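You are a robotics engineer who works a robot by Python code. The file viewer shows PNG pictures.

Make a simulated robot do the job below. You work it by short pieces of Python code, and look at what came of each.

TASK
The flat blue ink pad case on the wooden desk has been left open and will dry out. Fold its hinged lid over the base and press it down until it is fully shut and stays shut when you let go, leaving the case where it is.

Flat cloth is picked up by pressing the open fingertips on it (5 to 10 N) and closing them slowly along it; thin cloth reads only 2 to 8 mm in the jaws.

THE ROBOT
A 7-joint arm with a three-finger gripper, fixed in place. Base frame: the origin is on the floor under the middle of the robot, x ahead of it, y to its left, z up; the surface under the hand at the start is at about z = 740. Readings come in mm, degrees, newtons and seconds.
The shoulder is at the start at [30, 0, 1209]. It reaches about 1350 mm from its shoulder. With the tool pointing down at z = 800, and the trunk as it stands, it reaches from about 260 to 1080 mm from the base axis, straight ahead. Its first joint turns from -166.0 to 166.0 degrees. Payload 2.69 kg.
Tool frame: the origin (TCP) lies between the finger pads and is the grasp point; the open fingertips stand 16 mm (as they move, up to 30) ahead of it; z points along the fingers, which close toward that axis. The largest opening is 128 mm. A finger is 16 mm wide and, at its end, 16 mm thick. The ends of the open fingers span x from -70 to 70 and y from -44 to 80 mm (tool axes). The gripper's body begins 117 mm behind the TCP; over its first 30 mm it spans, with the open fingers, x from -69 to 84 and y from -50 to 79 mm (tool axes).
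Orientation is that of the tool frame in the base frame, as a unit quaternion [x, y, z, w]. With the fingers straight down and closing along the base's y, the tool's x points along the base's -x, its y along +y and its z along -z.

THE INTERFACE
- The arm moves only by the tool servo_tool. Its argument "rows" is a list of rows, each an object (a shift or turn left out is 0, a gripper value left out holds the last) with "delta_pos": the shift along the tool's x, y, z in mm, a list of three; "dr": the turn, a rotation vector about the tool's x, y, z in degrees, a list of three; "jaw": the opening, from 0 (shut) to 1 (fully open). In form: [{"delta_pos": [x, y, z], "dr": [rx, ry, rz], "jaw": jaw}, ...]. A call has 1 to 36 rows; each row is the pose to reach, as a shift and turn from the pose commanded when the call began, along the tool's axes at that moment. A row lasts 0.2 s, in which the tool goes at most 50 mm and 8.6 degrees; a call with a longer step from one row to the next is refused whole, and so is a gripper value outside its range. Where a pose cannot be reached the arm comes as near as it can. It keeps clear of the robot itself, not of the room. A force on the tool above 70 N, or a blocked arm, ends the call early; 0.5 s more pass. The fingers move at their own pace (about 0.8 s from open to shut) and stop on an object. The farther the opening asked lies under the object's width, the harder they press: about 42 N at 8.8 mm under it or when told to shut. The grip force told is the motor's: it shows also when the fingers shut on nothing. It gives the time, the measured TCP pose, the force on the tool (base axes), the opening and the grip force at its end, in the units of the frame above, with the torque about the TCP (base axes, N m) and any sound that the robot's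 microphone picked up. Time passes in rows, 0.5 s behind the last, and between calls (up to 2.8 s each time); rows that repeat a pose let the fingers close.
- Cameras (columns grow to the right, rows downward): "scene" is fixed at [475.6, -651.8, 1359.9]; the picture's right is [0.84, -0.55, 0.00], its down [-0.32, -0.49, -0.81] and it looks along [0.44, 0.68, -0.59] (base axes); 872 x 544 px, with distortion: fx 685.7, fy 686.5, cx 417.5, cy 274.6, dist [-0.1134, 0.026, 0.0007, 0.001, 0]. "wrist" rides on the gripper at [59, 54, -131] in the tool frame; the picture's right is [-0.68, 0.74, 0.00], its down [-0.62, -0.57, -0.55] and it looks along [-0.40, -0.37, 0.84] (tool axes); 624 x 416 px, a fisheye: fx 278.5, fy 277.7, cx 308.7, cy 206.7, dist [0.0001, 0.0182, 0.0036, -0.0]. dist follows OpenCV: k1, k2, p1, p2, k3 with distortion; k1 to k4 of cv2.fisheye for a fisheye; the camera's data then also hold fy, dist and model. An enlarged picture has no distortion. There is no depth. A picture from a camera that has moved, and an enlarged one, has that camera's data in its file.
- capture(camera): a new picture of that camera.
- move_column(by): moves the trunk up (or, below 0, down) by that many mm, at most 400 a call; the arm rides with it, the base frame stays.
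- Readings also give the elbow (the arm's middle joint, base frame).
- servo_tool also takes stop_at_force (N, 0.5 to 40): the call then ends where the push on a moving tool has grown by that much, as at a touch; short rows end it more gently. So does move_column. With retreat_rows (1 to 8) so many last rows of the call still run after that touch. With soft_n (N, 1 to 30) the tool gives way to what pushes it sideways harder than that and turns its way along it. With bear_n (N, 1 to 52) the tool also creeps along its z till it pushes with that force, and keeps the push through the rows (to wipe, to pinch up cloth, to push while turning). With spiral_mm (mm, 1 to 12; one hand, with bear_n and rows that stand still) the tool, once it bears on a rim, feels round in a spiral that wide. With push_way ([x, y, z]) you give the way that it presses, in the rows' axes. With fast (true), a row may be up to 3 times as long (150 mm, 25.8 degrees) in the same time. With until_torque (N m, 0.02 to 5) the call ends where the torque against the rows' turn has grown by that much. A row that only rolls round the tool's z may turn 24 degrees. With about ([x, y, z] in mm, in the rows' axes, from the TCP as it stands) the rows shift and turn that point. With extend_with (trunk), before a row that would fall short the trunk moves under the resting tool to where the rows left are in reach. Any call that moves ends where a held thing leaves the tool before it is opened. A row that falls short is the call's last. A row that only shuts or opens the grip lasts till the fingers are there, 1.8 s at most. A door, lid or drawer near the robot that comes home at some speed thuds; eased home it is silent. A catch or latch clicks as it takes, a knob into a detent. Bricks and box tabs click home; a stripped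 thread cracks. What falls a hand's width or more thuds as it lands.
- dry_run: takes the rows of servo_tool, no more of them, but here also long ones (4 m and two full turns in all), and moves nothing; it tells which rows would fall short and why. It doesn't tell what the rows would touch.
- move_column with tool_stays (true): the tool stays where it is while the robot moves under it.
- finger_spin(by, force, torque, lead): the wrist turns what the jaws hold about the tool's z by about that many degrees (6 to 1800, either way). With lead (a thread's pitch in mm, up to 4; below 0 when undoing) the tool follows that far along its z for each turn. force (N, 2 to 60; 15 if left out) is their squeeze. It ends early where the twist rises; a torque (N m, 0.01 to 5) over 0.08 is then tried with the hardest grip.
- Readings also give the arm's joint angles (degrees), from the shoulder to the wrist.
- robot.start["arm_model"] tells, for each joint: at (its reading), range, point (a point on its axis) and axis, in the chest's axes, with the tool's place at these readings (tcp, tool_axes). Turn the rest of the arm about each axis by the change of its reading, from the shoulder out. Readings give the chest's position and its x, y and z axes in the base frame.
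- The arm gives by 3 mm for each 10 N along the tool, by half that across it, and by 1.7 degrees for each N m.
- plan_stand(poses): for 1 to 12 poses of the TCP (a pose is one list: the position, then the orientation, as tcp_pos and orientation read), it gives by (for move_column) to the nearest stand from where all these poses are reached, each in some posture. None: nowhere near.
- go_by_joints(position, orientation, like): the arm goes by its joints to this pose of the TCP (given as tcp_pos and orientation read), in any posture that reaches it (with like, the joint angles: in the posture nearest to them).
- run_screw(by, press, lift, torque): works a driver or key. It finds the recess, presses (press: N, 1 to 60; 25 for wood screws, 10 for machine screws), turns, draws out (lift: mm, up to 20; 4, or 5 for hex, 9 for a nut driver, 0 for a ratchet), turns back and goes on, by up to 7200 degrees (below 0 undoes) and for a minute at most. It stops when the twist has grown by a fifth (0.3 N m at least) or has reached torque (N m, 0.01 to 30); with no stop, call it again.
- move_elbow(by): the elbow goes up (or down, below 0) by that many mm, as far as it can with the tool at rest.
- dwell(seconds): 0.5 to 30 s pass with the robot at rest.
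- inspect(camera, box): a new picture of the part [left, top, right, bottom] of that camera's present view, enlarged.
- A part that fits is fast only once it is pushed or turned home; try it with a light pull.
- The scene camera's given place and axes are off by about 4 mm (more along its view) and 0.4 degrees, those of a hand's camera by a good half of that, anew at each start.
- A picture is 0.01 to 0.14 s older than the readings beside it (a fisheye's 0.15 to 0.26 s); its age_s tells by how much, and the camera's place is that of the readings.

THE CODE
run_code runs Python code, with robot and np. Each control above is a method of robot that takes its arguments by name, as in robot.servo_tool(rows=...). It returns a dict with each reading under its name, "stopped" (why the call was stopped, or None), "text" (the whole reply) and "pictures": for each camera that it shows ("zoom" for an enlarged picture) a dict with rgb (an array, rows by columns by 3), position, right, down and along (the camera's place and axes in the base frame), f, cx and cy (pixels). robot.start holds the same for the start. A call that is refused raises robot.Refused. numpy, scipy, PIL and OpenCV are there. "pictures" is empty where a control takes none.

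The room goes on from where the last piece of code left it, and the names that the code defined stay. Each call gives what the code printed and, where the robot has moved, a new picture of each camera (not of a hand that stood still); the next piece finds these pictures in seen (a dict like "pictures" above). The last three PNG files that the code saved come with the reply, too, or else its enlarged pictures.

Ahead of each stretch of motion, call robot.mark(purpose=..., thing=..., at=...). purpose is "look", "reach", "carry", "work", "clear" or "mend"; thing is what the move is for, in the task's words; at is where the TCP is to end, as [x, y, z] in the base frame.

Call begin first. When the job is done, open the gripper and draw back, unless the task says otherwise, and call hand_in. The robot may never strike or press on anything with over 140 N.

Request:
begin()

```text
The code runs in /workdir/runs/start0.
time_s: 0.0
tcp_pos: [750.5, -294.4, 1047.4]
orientation: [0.0, 1.0, 0.0, 0.0]
contact_force: [0.3, 0.7, 0.7]
ft_torque: [-0.01, -0.02, 0.02]
finger_gap: 127.8
grasp_force: 0.0
joint angles: [22.2, 27.0, 18.7, 83.3, 0.0, 51.0, -22.2]
elbow: [356.0, -135.1, 1615.6]
trunk travel left (down, up): [-156.0, 194.0]
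chest position: [-0.1, -1.0, 1207.8]
chest axes: [[1.0, -0.0002, -0.0001], [0.0002, 1.0, 0.0], [0.0001, 0.0, 1.0]]
at 0 s; pictures: scene, wrist
```

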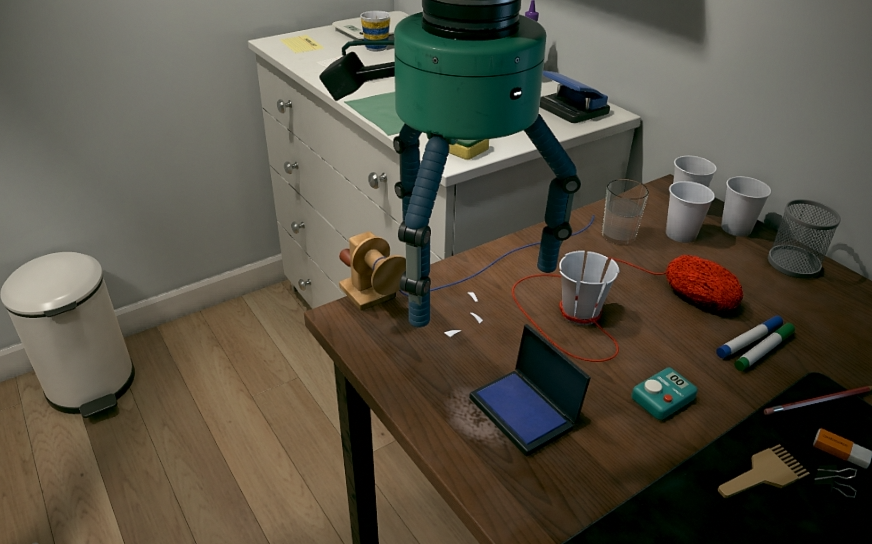

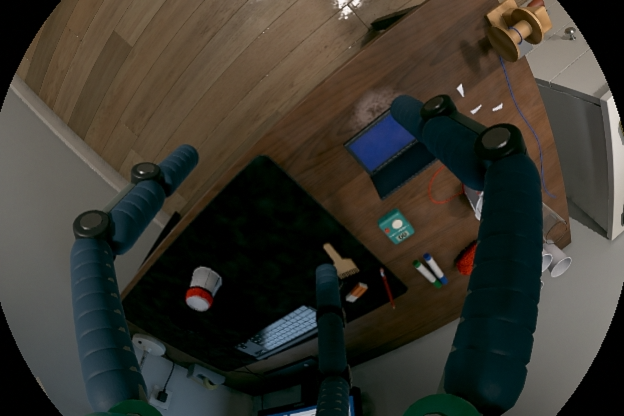

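```python
from PIL import Image
s=robot.start
print(s.keys())
for k,v in s['pictures'].items():
    print(k,{a:b for a,b in v.items() if a!='rgb'})
print(s['arm_model'])
z1=robot.inspect(camera='scene',box=[450,310,610,470])
z2=robot.inspect(camera='wrist',box=[330,90,450,210])
for z in (z1,z2):
    print(z['text'])
    print({a:b for a,b in z['pictures']['zoom'].items() if a!='rgb'}, z['pictures']['zoom']['rgb'].shape)
```

```text
dict_keys(['stopped', 'text', 'time_s', 'tcp_pos', 'orientation', 'contact_force', 'ft_torque', 'finger_gap', 'grasp_force', 'joint angles', 'elbow', 'trunk travel left (down, up)', 'chest position', 'chest axes', 'pictures', 'arm_model'])
scene {'position': array([ 475.6, -651.8, 1359.9]), 'right': array([ 0.8357, -0.5493,  0.    ]), 'down': array([-0.3232, -0.4917, -0.8085]), 'along': array([ 0.4441,  0.6757, -0.5885]), 'f': 685.7, 'cx': 417.5, 'cy': 274.6, 'fy': 686.5, 'dist': array([-0.1134,  0.026 ,  0.0007,  0.001 ,  0.    ]), 'model': 'radial', 'age_s': 0.049}
wrist {'position': array([ 690.8, -239.8, 1178.9]), 'right': array([0.6756, 0.7373, 0.0016]), 'down': array([ 0.6157, -0.5654,  0.5487]), 'along': array([ 0.4055, -0.3697, -0.8359]), 'f': 278.5, 'cx': 308.7, 'cy': 206.7, 'fy': 277.7, 'dist': array([ 0.0001,  0.0182,  0.0036, -0.    ]), 'model': 'fisheye', 'age_s': 0.227}
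{'at': [22.23, 26.98, 18.72, 83.33, 0.0, 50.97, -22.22], 'range': [[-164.0, 164.0], [-84.0, 118.0], [-26.0, 95.0], [2.0, 147.0], [-164.0, 164.0], [-115.0, 115.0], [-172.0, 172.0]], 'point': [[29.9, 0.0, -177.7], [29.9, 0.0, 0.3], [145.6, -47.2, 245.9], [357.2, -133.7, 406.2], [500.6, -192.3, 338.7], [749.4, -294.0, 120.8], [749.4, -294.0, 50.8]], 'axis': [[0.0001, 0.0, -1.0], [0.3782, 0.9257, 0.0], [0.3782, 0.9257, 0.0], [0.3782, 0.9257, 0.0], [0.7192, -0.2939, -0.6296], [0.3782, 0.9257, 0.0], [0.0001, 0.0, -1.0]], 'slides': [False, False, False, False, False, False, False], 'tcp': [749.4, -294.0, -159.2], 'tool_axes': [[-1.0, 0.0001, -0.0001], [0.0001, 1.0, 0.0], [0.0001, 0.0, -1.0]]}
3.34 times; it has an f, cx and cy of its own
{'position': array([ 475.6, -651.8, 1359.9]), 'right': array([ 0.8357, -0.5493,  0.    ]), 'down': array([-0.3232, -0.4917, -0.8085]), 'along': array([ 0.4441,  0.6757, -0.5885]), 'f': 2291.6, 'cx': 54.5, 'cy': -118.3, 'age_s': 0.049} (545, 872, 3)
4.34 times; it has an f, cx and cy of its own
{'position': array([ 690.8, -239.8, 1178.9]), 'right': array([0.6756, 0.7373, 0.0016]), 'down': array([ 0.6157, -0.5654,  0.5487]), 'along': array([ 0.4055, -0.3697, -0.8359]), 'f': 1207.9, 'cx': -92.9, 'cy': 600.5, 'age_s': 0.227} (624, 624, 3)
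at 0 s; pictures: 002_zoom.png, 003_zoom.png
```

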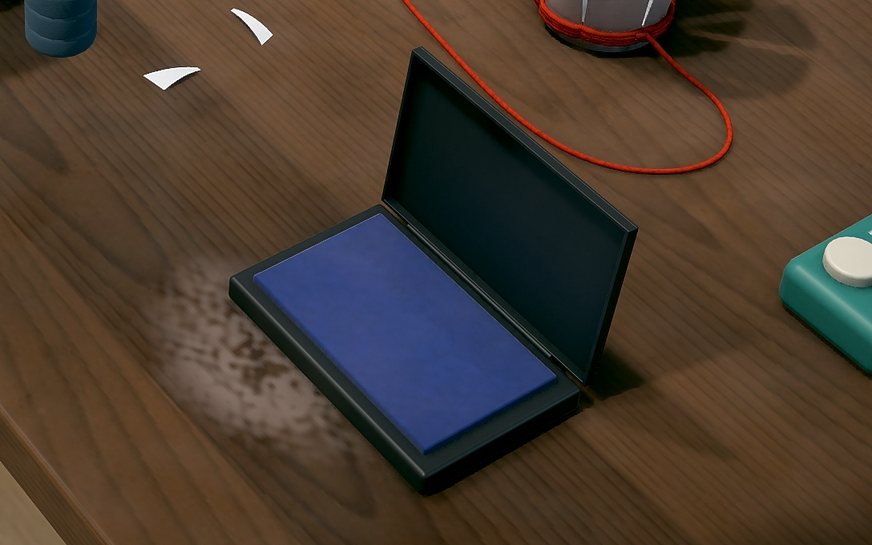

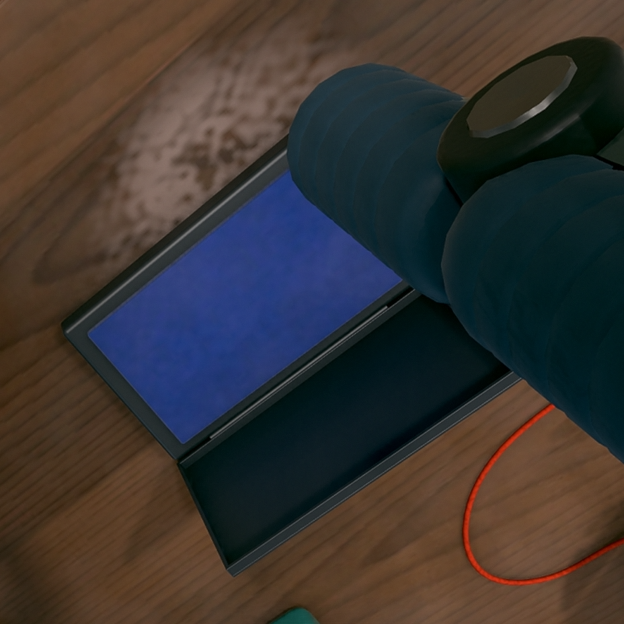

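```python
A=z1['pictures']['zoom'];B=z2['pictures']['zoom']
np.set_printoptions(precision=1,suppress=True)
def ray(c,uv):
    d=c['along']+c['right']*(uv[0]-c['cx'])/c['f']+c['down']*(uv[1]-c['cy'])/c['f']
    return np.array(c['position'],float),d/np.linalg.norm(d)
def tri(*obs):
    M=np.zeros((3,3));b=np.zeros(3);rs=[ray(c,uv) for c,uv in obs]
    for o,d in rs:
        P=np.eye(3)-np.outer(d,d);M+=P;b+=P@o
    p=np.linalg.solve(M,b)
    return p,[round(float(np.linalg.norm(np.cross(p-o,d))),1) for o,d in rs]
def onz(c,uv,z):
    o,d=ray(c,uv);return o+d*(z-o[2])/d[2]
for n,a,b in [('pad nf',(424,452),(88,334)),('pad nb',(557,377),(183,444)),('lid n outer',(637,229),(233,575)),('lid n inner',(628,231),(227,569)),('base nf',(423,478),(63,326)),('lid n hinge',(584,383),(179,463))]:
    print(n,*tri((A,a),(B,b)))
a=robot.inspect(camera='scene',box=[500,385,600,460])['pictures']['zoom']
b=robot.inspect(camera='scene',box=[462,318,562,408])['pictures']['zoom']
c=robot.inspect(camera='wrist',box=[338,130,408,205])['pictures']['zoom']
def bright(p,name,g=0.5):
    Image.fromarray((255*(p['rgb']/255.)**g).astype(np.uint8)).save(name)
bright(a,'a.png');bright(b,'b.png');bright(c,'c.png')
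```

```text
pad nf [ 853.6 -298.8  760.2] [0.5, 0.5]
pad nb [ 913.  -299.1  760.2] [0.5, 0.5]
lid n outer [ 930.3 -305.9  826.9] [0.5, 0.5]
lid n inner [ 926.  -305.9  828.3] [0.6, 0.6]
base nf [ 847.5 -304.6  756.4] [1.5, 1.5]
lid n hinge [ 919.7 -305.2  758.7] [0.7, 0.7]
at 0 s; pictures: a.png, b.png, c.png
```

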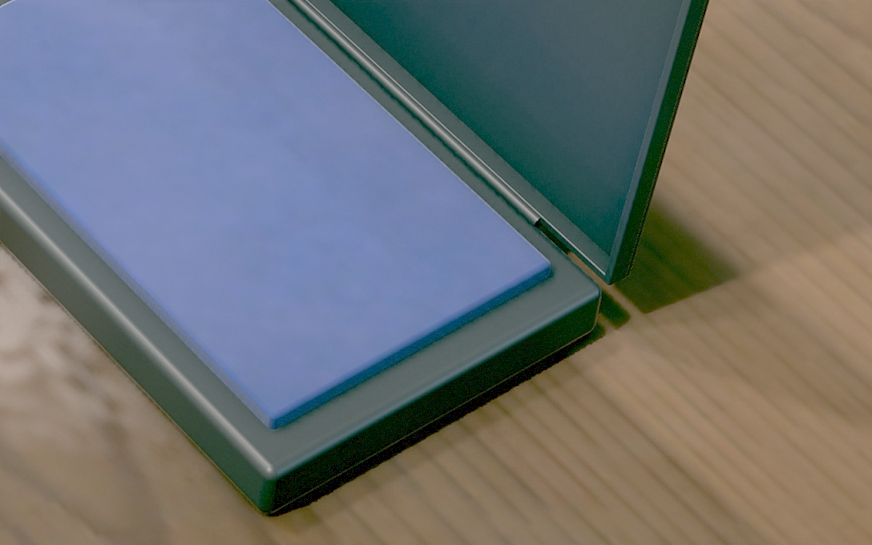

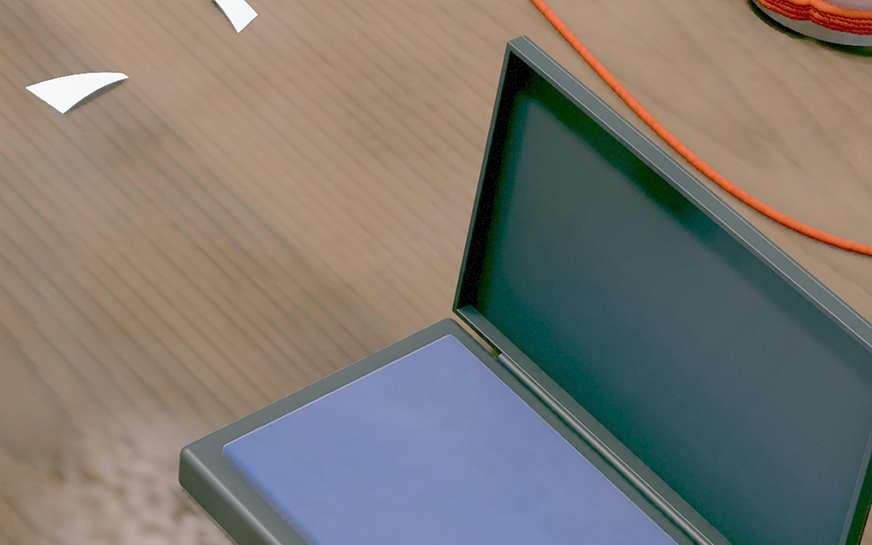

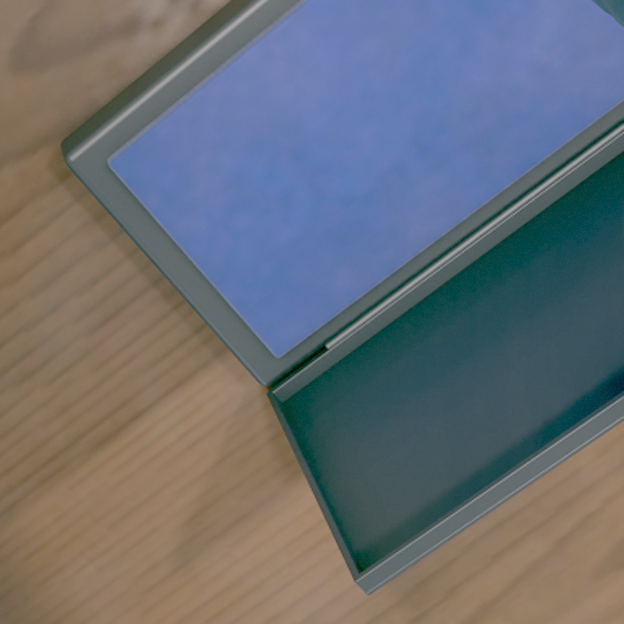

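```python
print('pad ff',onz(A,(253,276),760.2),'pad fb',onz(A,(381,212),760.2))
print('pad nf',onz(A,(424,452),760.2),'pad nb',onz(A,(557,377),760.2))
print('lid far top',onz(A,(421,47),827),onz(A,(412,50),828))
print('hinge near',tri((a,(538,221)),(c,(327,347))))
print('hinge far',onz(b,(499,355),758))
for z in (750,748,746,744,742,740): print(z,onz(a,(270,516),z))
print('base top',onz(a,(270,476),757.5))
import cv2
def ray0(cam,uv):
    K=np.array([[cam['f'],0,cam['cx']],[0,cam.get('fy',cam['f']),cam['cy']],[0,0,1]])
    p=np.array([[uv]],float)
    if cam.get('model')=='fisheye': q=cv2.fisheye.undistortPoints(p,K,np.array(cam['dist'],float))
    elif 'dist' in cam: q=cv2.undistortPoints(p,K,np.array(cam['dist'],float))
    else: q=cv2.undistortPoints(p,K,None)
    x,y=q[0,0];d=cam['along']+cam['right']*x+cam['down']*y
    return np.array(cam['position'],float),d/np.linalg.norm(d)
ray=ray0
S=s['pictures']['scene'];W=s['pictures']['wrist']
print('scraps',tri((S,(452,333)),(W,(461,90))),tri((S,(477,318)),(W,(476,109))),tri((S,(473,297)),(W,(498,107))))
print('timer',tri((S,(653,385)),(W,(396,225))))
print('cup base',onz(S,(582,312),746))
for z in (820,830,840): print('cup top',onz(S,(589,268),z))
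print('string',onz(S,(600,360),746),onz(S,(545,335),746),onz(S,(514,290),746))
print('tips',tri((S,(419,320)),(W,(188,154))),tri((S,(548,265)),(W,(326,272))))
print(onz(W,(402,106),1037),onz(W,(188,154),1037),onz(W,(326,272),1037))
g=robot.inspect(camera='scene',box=[300,0,660,340])
```

```text
pad ff [ 855.5 -203.8  760.2] pad fb [ 915.  -203.9  760.2]
pad nf [ 854.1 -298.9  760.2] pad nb [ 913.6 -299.   760.2]
lid far top [ 932.4 -196.7  827. ] [ 927.7 -197.1  828. ]
hinge near (array([ 918.8, -290. ,  758.6]), [0.6, 0.6])
hinge far [ 920.5 -212.8  758. ]
750 [ 848.3 -307.   750. ]
748 [ 849.5 -305.8  748. ]
746 [ 850.7 -304.7  746. ]
744 [ 852.  -303.6  744. ]
742 [ 853.2 -302.4  742. ]
740 [ 854.4 -301.3  740. ]
base top [ 848.8 -305.3  757.5]
scraps (array([900.6, -88.1, 748.7]), [1.4, 1.4]) (array([949.5, -79.2, 746. ]), [1.9, 1.9]) (array([975.8, -35.6, 743.7]), [1.8, 1.8])
timer (array([1027.4, -325. ,  776.9]), [0.5, 0.5])
cup base [1084.9 -151.   746. ]
cup top [1087.1 -147.6  820. ]
cup top [1075.7 -157.   830. ]
cup top [1064.4 -166.3  840. ]
string [1034.3 -236.7  746. ] [1007.3 -159.   746. ] [1036.9  -57.6  746. ]
tips (array([ 686.8, -329.6, 1038. ]), [1.7, 1.7]) (array([ 811.3, -331.7, 1039.1]), [1.7, 1.7])
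[ 746.  -223.3 1037. ] [ 685.2 -329.4 1037. ] [ 810.9 -332.2 1037. ]
at 0 s; pictures: 007_zoom.png
```

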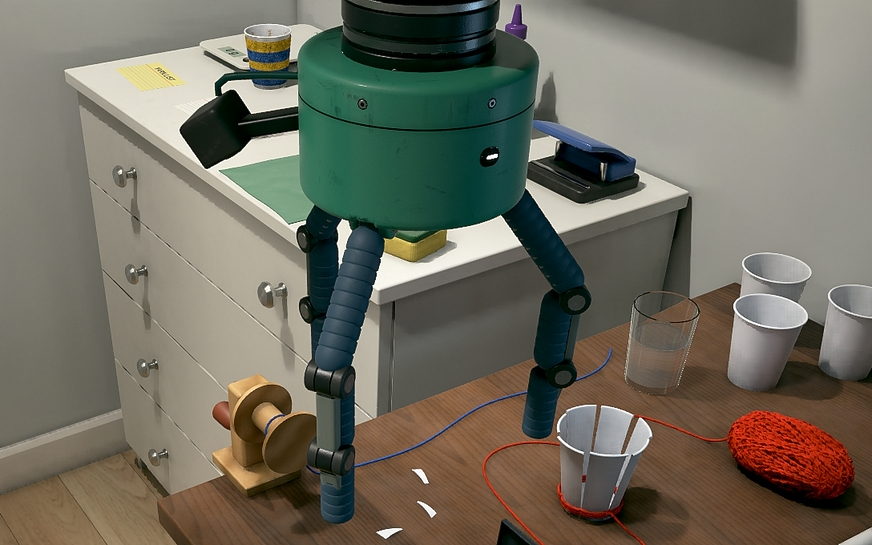

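```python
from scipy.spatial.transform import Rotation as Rot
R0=Rot.from_quat([0,1,0,0]).as_matrix()
cmd=np.array(s['tcp_pos'],float)
def mkrows(pts,jaw=None):
    rows=[]
    for i,p in enumerate(pts):
        r={'delta_pos':[float(v) for v in R0.T@(np.array(p)-cmd)]}
        if jaw is not None: r['jaw']=float(jaw[i] if hasattr(jaw,'__len__') else jaw)
        rows.append(r)
    return rows
P1=np.array([962,-247,985.]);P2=np.array([957,-247,836.])
ts=np.linspace(0,1,15)[1:];ts=ts*ts*(3-2*ts)
pts=[(1-t)**2*cmd+2*t*(1-t)*P1+t*t*P2 for t in ts]
print(np.array(pts))
rows=mkrows(pts,0.0)
d=robot.dry_run(rows=rows);print(d['text'])
```

```text
[[ 756.6 -293.  1045.6]
 [ 773.3 -289.3 1040.2]
 [ 797.4 -283.9 1031.5]
 [ 825.9 -277.5 1019.3]
 [ 855.4 -270.8 1003.7]
 [ 883.4 -264.4  984.9]
 [ 907.9 -258.9  963.4]
 [ 927.4 -254.3  939.9]
 [ 941.5 -251.   915.5]
 [ 950.5 -248.9  891.7]
 [ 955.2 -247.7  870. ]
 [ 956.9 -247.1  852.2]
 [ 957.1 -247.   840.3]
 [ 957.  -247.   836. ]]
every row is in reach
at 0 s; pictures: scene, wrist
```

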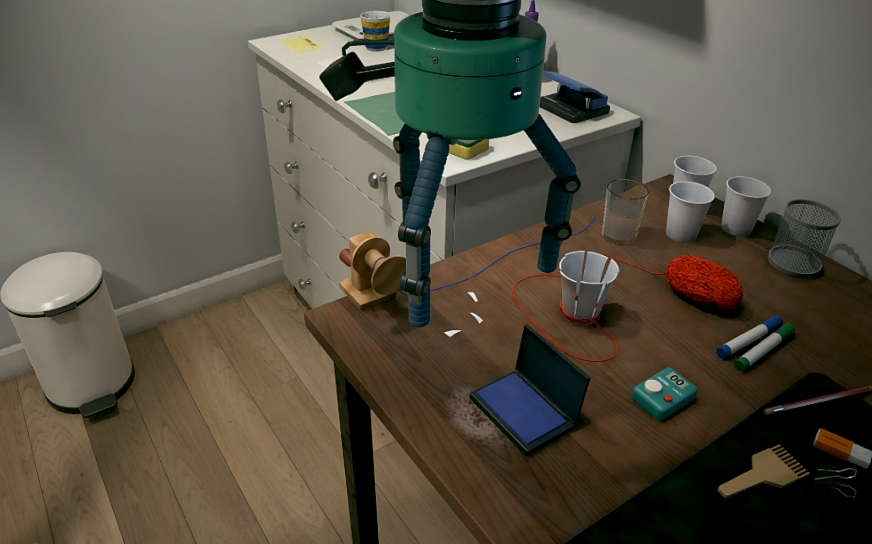

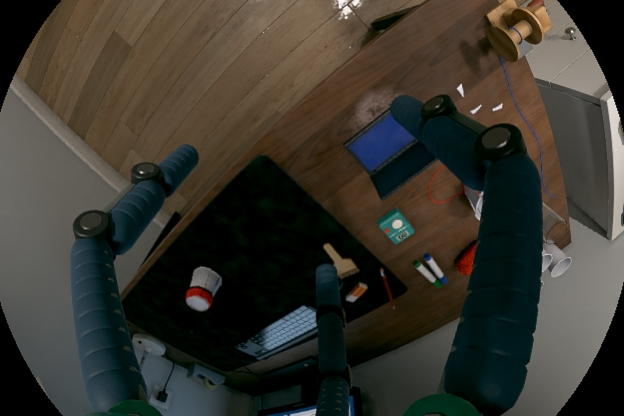

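```python
P1=np.array([966,-247,985.]);P2=np.array([960,-247,836.])
pts=[(1-t)**2*cmd+2*t*(1-t)*P1+t*t*P2 for t in ts]
robot.mark(purpose='reach',thing='hinged lid of the ink pad case',at=P2.tolist())
r=robot.servo_tool(rows=mkrows(pts,0.0));cmd=P2.copy()
print(r['text'])
a=robot.inspect(camera='scene',box=[450,280,640,470])['pictures']['zoom']
c=robot.inspect(camera='wrist',box=[230,60,450,260])['pictures']['zoom']
bright(a,'a.png',0.6);bright(c,'c.png',0.6)
```

```text
time_s: 3.3
tcp_pos: [958.0, -245.8, 837.2]
orientation: [0.001, 1.0, 0.001, 0.0]
contact_force: [0.0, 0.2, -0.6]
ft_torque: [0.02, -0.07, 0.0]
finger_gap: 2.1
grasp_force: 41.8
joint angles: [14.9, 61.0, 13.1, 51.2, 0.1, 54.8, -14.8]
elbow: [534.1, -133.8, 1376.2]
joints allow a turn about the tool's z of: [180.0, -150.0]
trunk travel left (down, up): [-156.0, 194.0]
chest position: [-0.1, -0.9, 1207.8]
chest axes: [[1.0, -0.0002, -0.0001], [0.0002, 1.0, 0.0], [0.0001, 0.0, 1.0]]
at 3 s; pictures: scene, wrist, a.png, c.png
```

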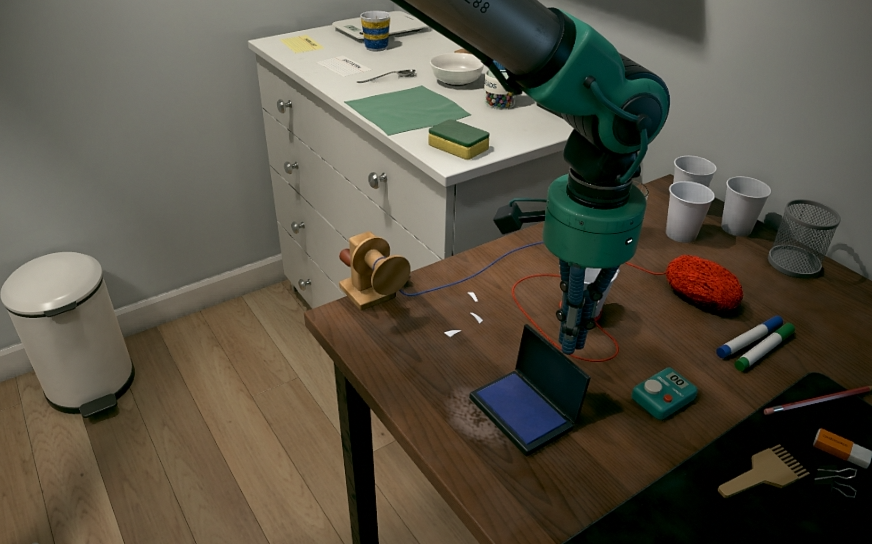

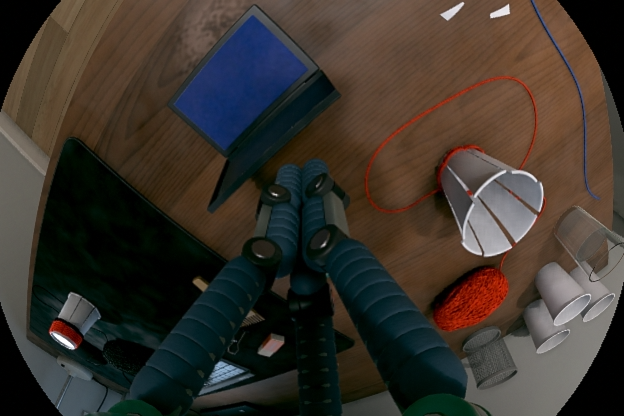

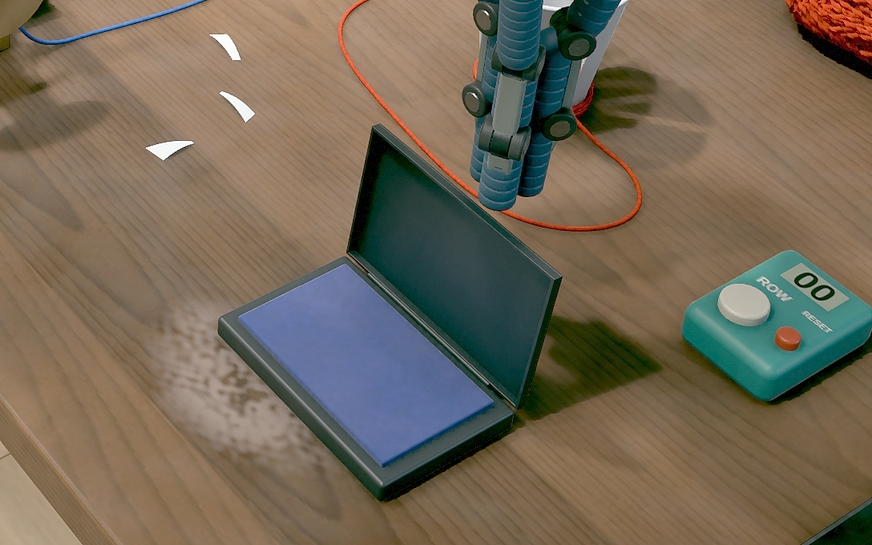

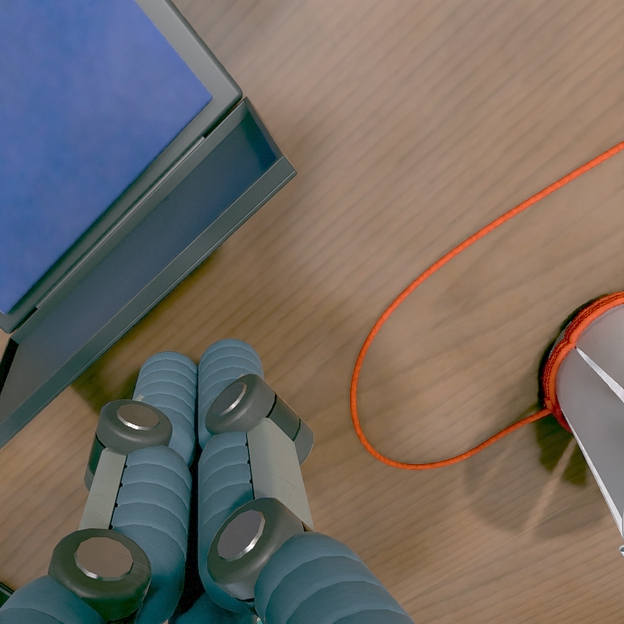

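```python
print(c['position'])
print('lid far top outer',tri((A,(421,47)),(c,(297,173))))
print('pad fb',tri((A,(381,212)),(c,(213,98))))
print('hinge far',tri((b,(499,355)),(c,(205,137))))
print('tip1',tri((a,(497,196)),(c,(167,378))))
print('tip2',tri((a,(489,170)),(c,(230,367))))
def proj(c,p):
    v=np.array(p)-c['position'];z=v@c['along'];return np.array([c['cx']+c['f']*(v@c['right'])/z,c['cy']+c['f']*(v@c['down'])/z])
e=robot.inspect(camera='scene',box=[530,295,620,365])['pictures']['zoom']
im=(255*(e['rgb']/255.)**.6).astype(np.uint8).copy()
tc=np.array(r['tcp_pos'])
for L in (0,10,16,20,25,30):
    print(L,proj(e,tc+[-8,-4.6,-L]),proj(a,tc+[-8,-4.6,-L]),proj(c,tc+[-8,-4.6,-L]))
Image.fromarray(im).save('e.png')
w=robot.capture(camera='wrist');print(w['text'],w.keys())
```

```text
[ 898.  -191.9  967.9]
lid far top outer (array([ 929.1, -197.6,  828.9]), [1.7, 1.7])
pad fb (array([ 912.3, -204.6,  762.2]), [1.4, 1.4])
hinge far (array([ 918.2, -213.1,  759.4]), [1.4, 1.4])
tip1 (array([ 947.1, -251.8,  819.1]), [2.1, 2.1])
tip2 (array([ 955.4, -238.1,  819.2]), [2.1, 2.1])
0 [390.1 323.3] [500.9 160.5] [178.3 427.4]
10 [381.4 373.4] [497.7 178.8] [180.1 406.2]
16 [376.3 403.1] [495.8 189.7] [181.  394.5]
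20 [372.9 422.7] [494.6 196.9] [181.7 387.1]
25 [368.6 447.1] [493.  205.8] [182.4 378.2]
30 [364.4 471.3] [491.5 214.6] [183.1 369.7]
taken dict_keys(['stopped', 'text', 'taken', 'pictures'])
at 3 s; pictures: e.png
```

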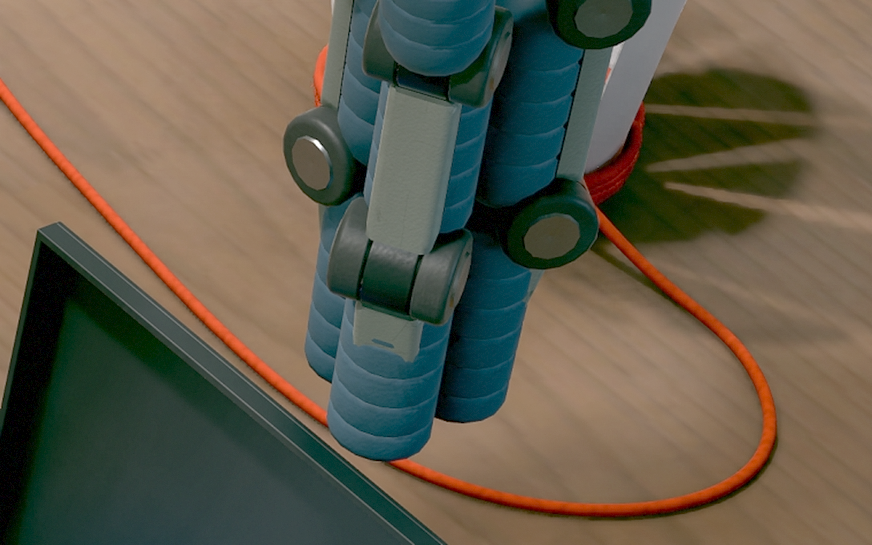

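```python
cmd=np.array([958.5,-246.2,837.])
H=np.array([919.,759.])
def arc(th,rr=59):
    t=np.radians(th);C=H+rr*np.array([-np.cos(t),np.sin(t)])+11*np.array([np.sin(t),np.cos(t)])
    return np.array([C[0]+11,-246.4,C[1]+15])
pts=[np.array([954,-246.3,835.5]),np.array([949.5,-246.4,834]),np.array([945,-246.4,833.3])]+[arc(t) for t in (90,85,80,75,70,65,60)]
print(np.array(pts))
robot.mark(purpose='work',thing='hinged lid of the ink pad case',at=pts[-1].tolist())
r=robot.servo_tool(rows=mkrows(pts));cmd=pts[-1].copy()
print(r['text'])
a=robot.inspect(camera='scene',box=[450,310,610,470])['pictures']['zoom']
bright(a,'a.png',0.6)
```

```text
[[ 954.  -246.3  835.5]
 [ 949.5 -246.4  834. ]
 [ 945.  -246.4  833.3]
 [ 941.  -246.4  833. ]
 [ 935.8 -246.4  833.7]
 [ 930.6 -246.4  834. ]
 [ 925.4 -246.4  833.8]
 [ 920.2 -246.4  833.2]
 [ 915.  -246.4  832.1]
 [ 910.  -246.4  830.6]]
time_s: 5.6
tcp_pos: [910.2, -247.1, 830.8]
orientation: [0.001, 1.0, 0.001, 0.001]
contact_force: [0.1, -0.5, 0.2]
ft_torque: [0.02, -0.02, 0.01]
finger_gap: 2.1
grasp_force: 41.5
joint angles: [15.7, 54.7, 17.2, 59.1, 0.2, 49.0, -15.7]
elbow: [513.8, -135.7, 1411.1]
joints allow a turn about the tool's z of: [180.0, -150.0]
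trunk travel left (down, up): [-156.0, 194.0]
chest position: [-0.1, -1.0, 1207.8]
chest axes: [[1.0, -0.0002, -0.0001], [0.0002, 1.0, 0.0], [0.0001, 0.0, 1.0]]
at 6 s; pictures: scene, wrist, a.png
```

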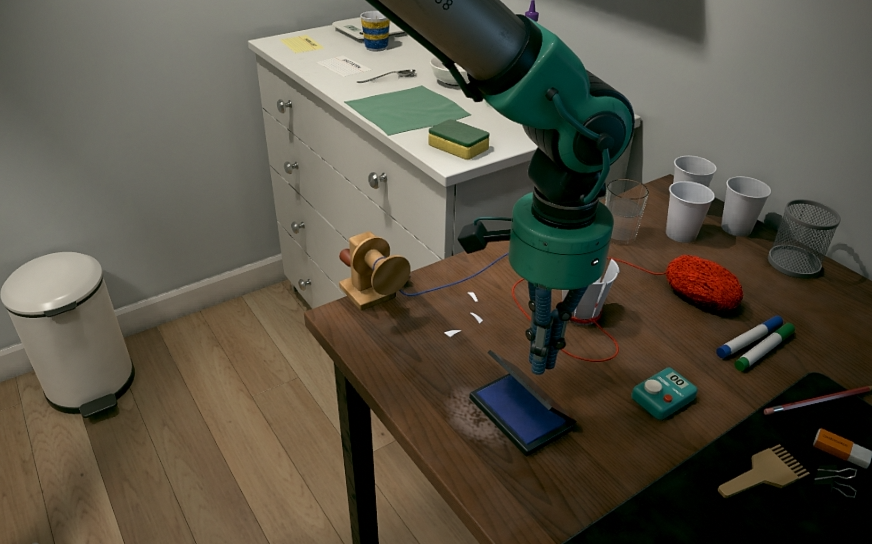

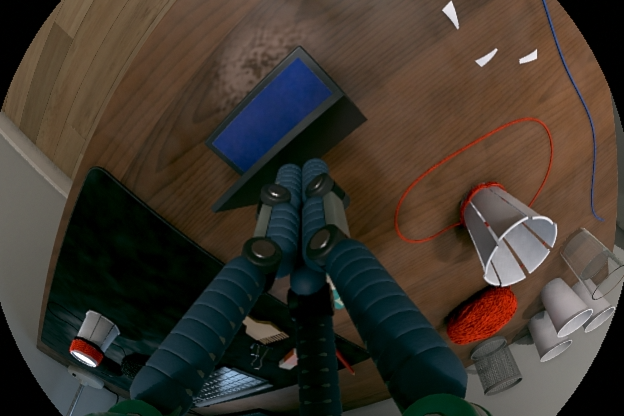

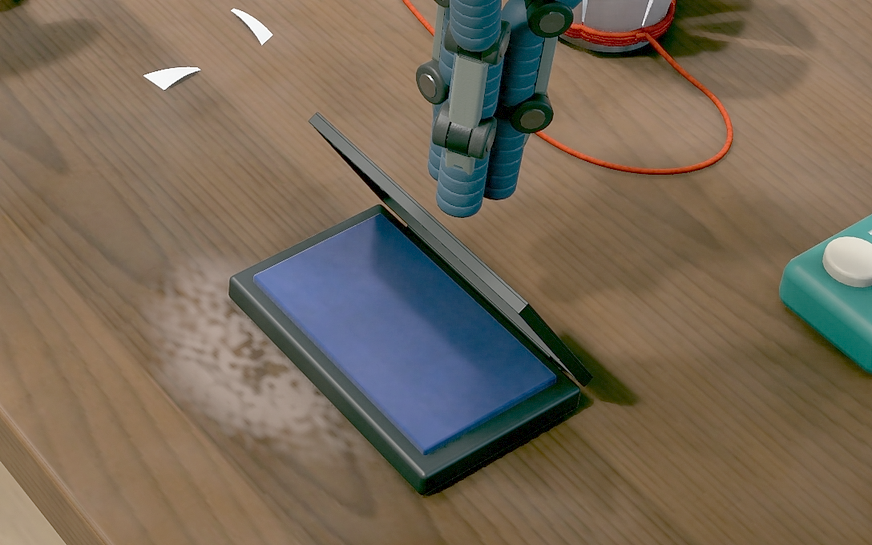

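```python
def ony(c,uv,y):
    o,d=ray(c,uv);return o+d*(y-o[1])/d[1]
for uv in [(529,304),(520,314)]:
    p=ony(a,uv,-305.9);print(p,np.degrees(np.arctan2(p[2]-759,919-p[0])))
print(tri((a,(318,113)),(seen['wrist'],(367,119))),tri((a,(529,304)),(seen['wrist'],(214,212))))
a=robot.inspect(camera='scene',box=[450,310,610,470])['pictures']['zoom']
bright(a,'a.png',0.6)
```

```text
[ 884.8 -305.9  818.7] 60.17556592456239
[ 881.3 -305.9  816.1] 56.59158962465302
(array([ 897.1, -193.1,  812.6]), [6.4, 6.4]) (array([ 884.2, -305.1,  817.5]), [1.3, 1.3])
at 6 s; pictures: a.png
```

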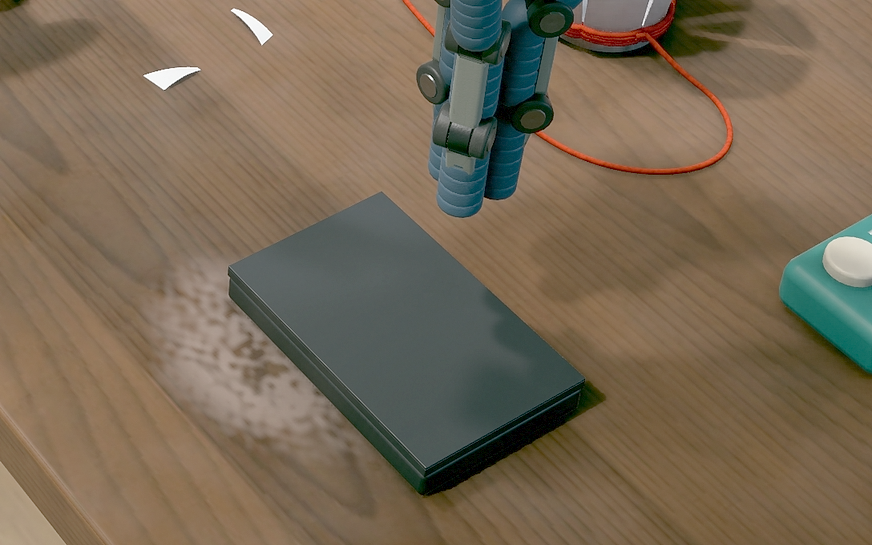

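```python
pre=robot.inspect(camera='scene',box=[500,400,590,460])['pictures']['zoom']
bright(pre,'pre.png',0.45)
w=robot.inspect(camera='wrist',box=[190,30,410,250])['pictures']['zoom'];bright(w,'w.png',0.55)
print(ony(a,(425,469),-305.9),ony(a,(585,379),-305.9))
```

```text
[ 848.1 -305.9  762.7] [ 919.8 -305.9  761.8]
at 6 s; pictures: pre.png, w.png
```

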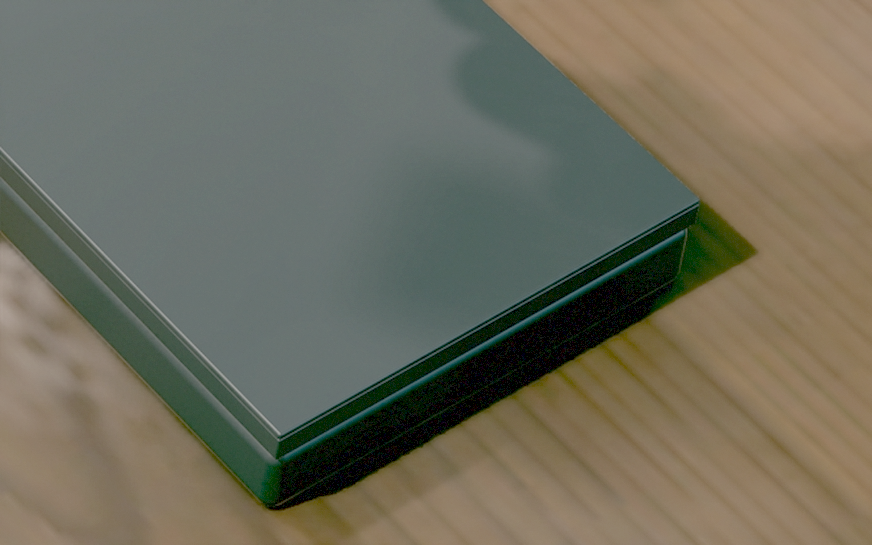

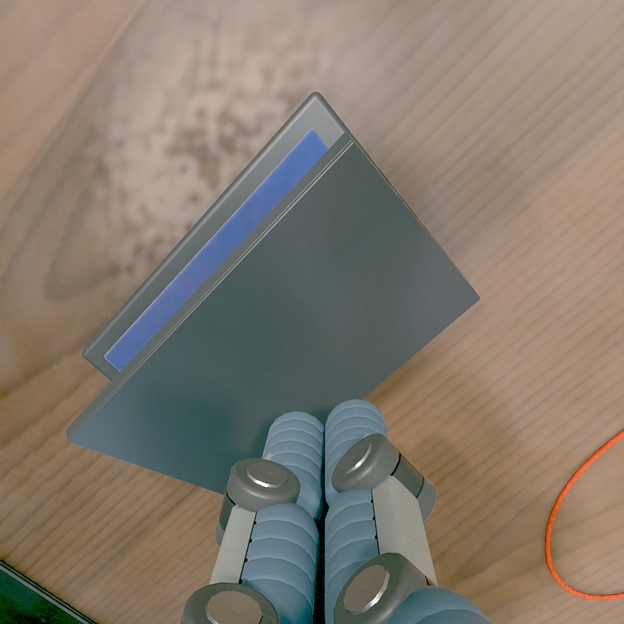

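```python
P1=np.array([870,-250,822.]);P2=np.array([867,-250.5,793.])
t5=np.array([.15,.4,.66,.88,1.])
pts=[(1-t)**2*cmd+2*t*(1-t)*P1+t*t*P2 for t in t5]
robot.mark(purpose='work',thing='hinged lid of the ink pad case',at=[867,-250.5,783])
r=robot.servo_tool(rows=mkrows(pts));cmd=P2.copy()
print(r['text'])
pts=[cmd-[0,0,1.5*i] for i in range(1,17)]
r=robot.servo_tool(rows=mkrows(pts),stop_at_force=18)
print(r['text'])
p2=robot.inspect(camera='scene',box=[500,400,590,460])['pictures']['zoom']
bright(p2,'p2.png',0.45)
```

```text
time_s: 7.6
tcp_pos: [867.7, -251.0, 793.6]
orientation: [0.001, 1.0, 0.001, 0.0]
contact_force: [0.2, 0.6, 0.9]
ft_torque: [0.01, -0.02, 0.03]
finger_gap: 2.1
grasp_force: 42.2
joint angles: [16.7, 52.2, 20.7, 64.1, 0.2, 43.0, -16.7]
elbow: [505.1, -144.1, 1415.1]
joints allow a turn about the tool's z of: [180.0, -150.0]
trunk travel left (down, up): [-156.0, 194.0]
chest position: [-0.2, -0.9, 1207.9]
chest axes: [[1.0, -0.0002, 0.0], [0.0002, 1.0, 0.0], [0.0, 0.0, 1.0]]
time_s: 11.1
tcp_pos: [868.4, -252.4, 782.7]
orientation: [0.001, 1.0, 0.001, 0.001]
contact_force: [0.5, -0.8, 2.7]
ft_torque: [-0.02, -0.01, 0.01]
finger_gap: 2.1
grasp_force: 38.7
joint angles: [16.7, 53.1, 20.9, 63.5, 0.1, 42.5, -16.7]
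elbow: [505.5, -144.1, 1405.7]
joints allow a turn about the tool's z of: [180.0, -150.0]
trunk travel left (down, up): [-156.0, 194.0]
chest position: [-0.2, -1.0, 1207.8]
chest axes: [[1.0, -0.0002, 0.0], [0.0002, 1.0, 0.0], [0.0, 0.0, 1.0]]
stopped in row 15: the force on the tool changed by as much as was asked; the commanded pose now lies on the row's line, as far along as the tool got
at 11 s; pictures: scene, wrist, p2.png
```

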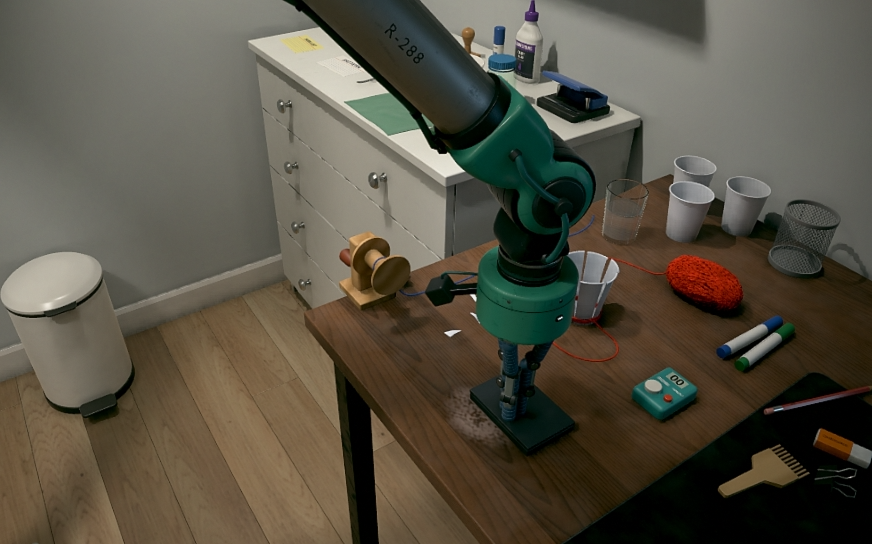

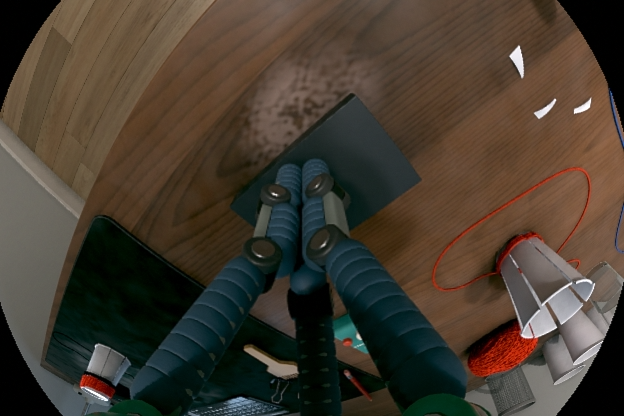

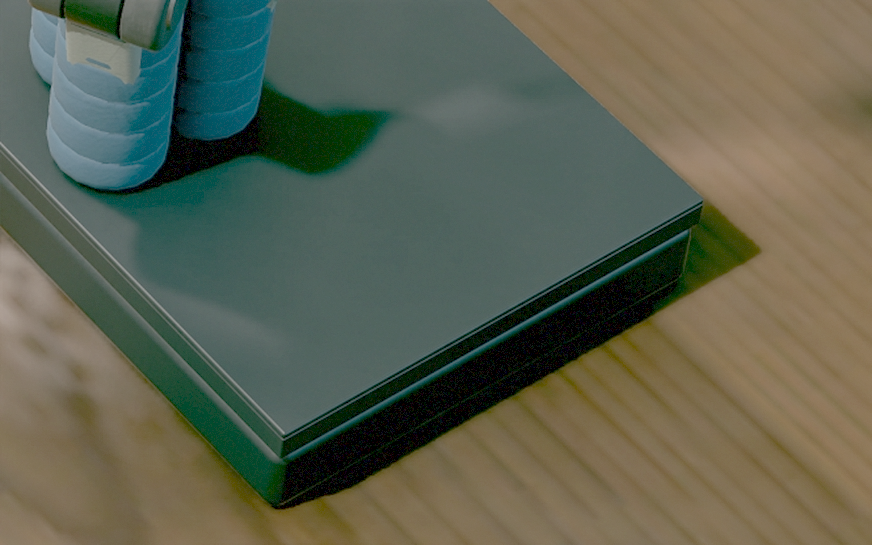

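```python
q=robot.inspect(camera='scene',box=[515,415,585,460]);print(q['text']);q=q['pictures']['zoom']
im=(255*(q['rgb']/255.)**.4).astype(np.uint8)
print(q['f'],im.shape)
# rectify the near side face (plane through near corners) and the front face
def rect(c,o,u,v,ur,vr,k=12):
    U,V=np.meshgrid(np.arange(ur[0],ur[1],1/k),np.arange(vr[1],vr[0],-1/k/2))
    P=o+U[...,None]*u+V[...,None]*v-c['position']
    Z=P@c['along'];mx=c['cx']+c['f']*(P@c['right'])/Z;my=c['cy']+c['f']*(P@c['down'])/Z
    return cv2.remap((255*(c['rgb']/255.)**.4).astype(np.uint8),mx.astype('f4'),my.astype('f4'),cv2.INTER_CUBIC)
o=np.array([848,-305.9,747.])
r1=rect(q,o,np.array([1,0,0.]),np.array([0,0,1.]),(-4,78),(-2,19))
r0=rect(pre,o,np.array([1,0,0.]),np.array([0,0,1.]),(-4,78),(-2,19))
Image.fromarray(np.vstack([r0,r1])).save('side.png')
Image.fromarray(im).save('q.png')
from scipy.signal import find_peaks
for R in (r0,r1):
  for x in (8,20,35,50,62):
    col=R[:,int((x+4-3)*12):int((x+4+3)*12),1].astype(float).mean(1)
    pk,_=find_peaks(col,prominence=3);print(x,[round(747+19-p/24,2) for p in pk])
import os;print(os.listdir('.'))
```

```text
11.68 times; it has an f, cx and cy of its own
8009.7 (545, 872, 3)
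8 [np.float64(763.12), np.float64(761.96), np.float64(759.83), np.float64(758.08), np.float64(755.71), np.float64(753.88), np.float64(753.17), np.float64(752.75), np.float64(751.92), np.float64(750.58), np.float64(748.75)]
20 [np.float64(762.96), np.float64(761.83), np.float64(760.96), np.float64(757.96), np.float64(755.08), np.float64(753.08), np.float64(751.71), np.float64(750.38), np.float64(748.58), np.float64(746.71), np.float64(745.33)]
35 [np.float64(762.75), np.float64(761.67), np.float64(760.42), np.float64(759.0), np.float64(757.75), np.float64(755.62), np.float64(752.38), np.float64(751.33), np.float64(749.88), np.float64(748.42), np.float64(747.46), np.float64(746.58)]
50 [np.float64(762.58), np.float64(761.5), np.float64(760.62), np.float64(757.58), np.float64(754.54), np.float64(753.42), np.float64(752.54), np.float64(750.42), np.float64(749.58), np.float64(748.29), np.float64(746.83), np.float64(746.17)]
62 [np.float64(762.46), np.float64(761.38), np.float64(758.5), np.float64(757.46), np.float64(754.04), np.float64(752.83), np.float64(752.0), np.float64(750.92), np.float64(749.46), np.float64(748.12), np.float64(746.12)]
8 [np.float64(762.75), np.float64(761.67), np.float64(760.38), np.float64(757.79), np.float64(755.04), np.float64(753.88), np.float64(752.83), np.float64(752.0), np.float64(749.83), np.float64(748.42)]
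20 [np.float64(762.62), np.float64(761.5), np.float64(760.0), np.float64(758.88), np.float64(757.62), np.float64(754.88), np.float64(752.96), np.float64(751.38), np.float64(749.58), np.float64(748.21), np.float64(747.29), np.float64(746.29), np.float64(745.38)]
35 [np.float64(762.42), np.float64(761.29), np.float64(759.96), np.float64(758.96), np.float64(758.58), np.float64(757.42), np.float64(753.0), np.float64(751.38), np.float64(749.75), np.float64(748.04), np.float64(747.38), np.float64(746.33)]
50 [np.float64(762.21), np.float64(761.12), np.float64(759.75), np.float64(758.67), np.float64(758.21), np.float64(757.21), np.float64(754.5), np.float64(752.62), np.float64(751.46), np.float64(750.71), np.float64(748.79), np.float64(747.83), np.float64(747.0), np.float64(746.54), np.float64(745.96)]
62 [np.float64(762.04), np.float64(760.96), np.float64(758.79), np.float64(757.04), np.float64(754.38), np.float64(753.12), np.float64(750.0), np.float64(748.96), np.float64(747.71), np.float64(745.79)]
['now.json', '.link', '.new', 'a.png', 'p2.png', '.mark', 'c.png', 'w.png', '.shown', 'e.png', 'printed.txt', 'pics', 'q.png', 'pre.png', 'side.png', 'b.png']
at 11 s; pictures: side.png, q.png
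```

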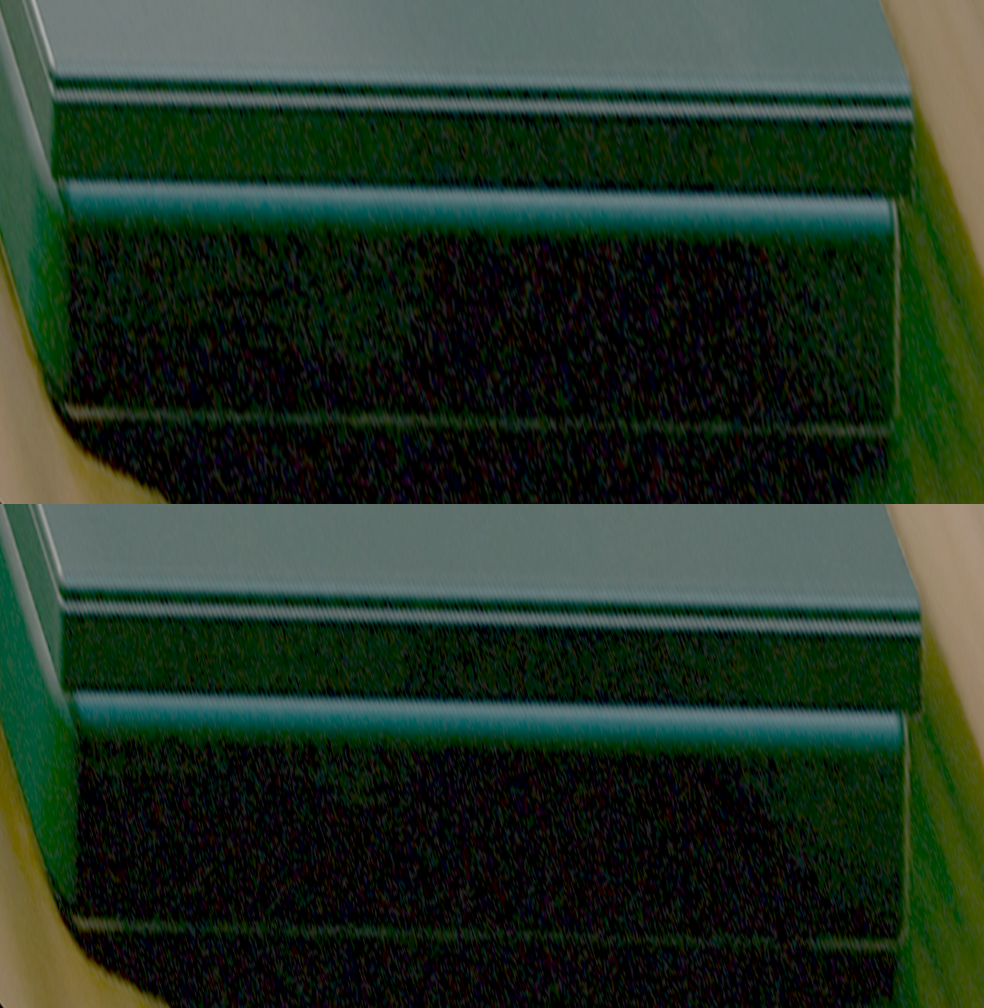

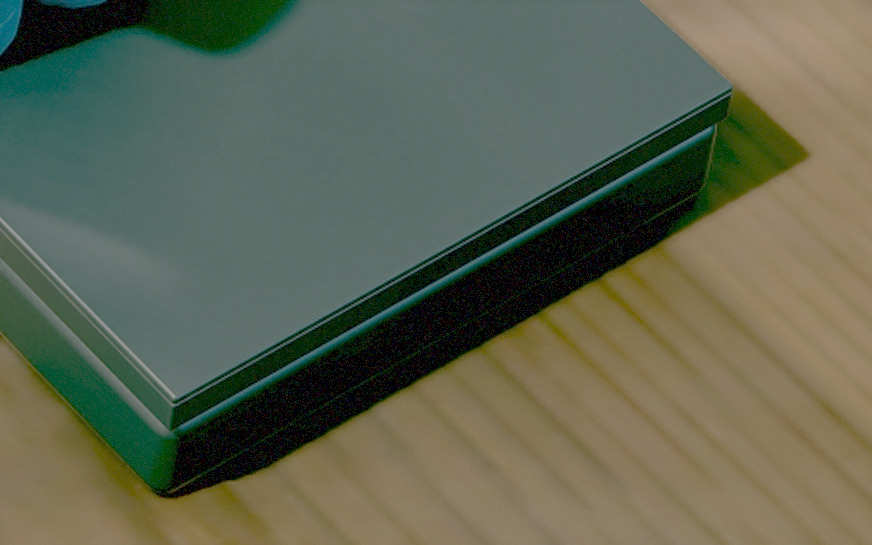

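```python
cmd=np.array(r['tcp_pos'],float)
offs=[(0,8),(0,24),(-3,48),(-9,78),(-17,108),(-25,133),(-31,150),(-34,157)]
pts=[cmd+[dx,0,dz] for dx,dz in offs]
robot.mark(purpose='clear',thing='ink pad case',at=pts[-1].tolist())
r=robot.servo_tool(rows=mkrows(pts,[0,0,0.2,0.45,0.7,1,1,1]));cmd=pts[-1].copy()
print(r['text'])
q2=robot.inspect(camera='scene',box=[515,415,585,460])['pictures']['zoom']
R=rect(q2,o,np.array([1,0,0.]),np.array([0,0,1.]),(-4,78),(-2,19))
for x in (8,35,62):
    col=R[:,int((x+1)*12):int((x+7)*12),1].astype(float).mean(1)
    pk,_=find_peaks(col,prominence=12);print(x,[float(round(747+19-p/24,2)) for p in pk])
a=robot.inspect(camera='scene',box=[450,310,610,470])['pictures']['zoom'];bright(a,'a.png',0.6)
```

```text
time_s: 13.2
tcp_pos: [834.6, -250.5, 938.9]
orientation: [0.001, 1.0, 0.001, 0.0]
contact_force: [0.2, 0.2, 0.0]
ft_torque: [0.03, 0.0, -0.01]
finger_gap: 127.4
grasp_force: 0.1
joint angles: [17.3, 39.0, 20.4, 72.4, 0.2, 48.2, -17.4]
elbow: [446.9, -131.2, 1528.6]
joints allow a turn about the tool's z of: [190.0, -150.0]
trunk travel left (down, up): [-156.0, 194.0]
chest position: [0.1, -1.0, 1207.8]
chest axes: [[1.0, -0.0002, -0.0002], [0.0002, 1.0, 0.0001], [0.0002, -0.0001, 1.0]]
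8 [761.88, 758.0, 748.67]
35 [761.5, 759.38, 757.62, 748.29]
62 [761.17, 759.67, 757.29, 748.0]
at 13 s; pictures: scene, wrist, a.png
```

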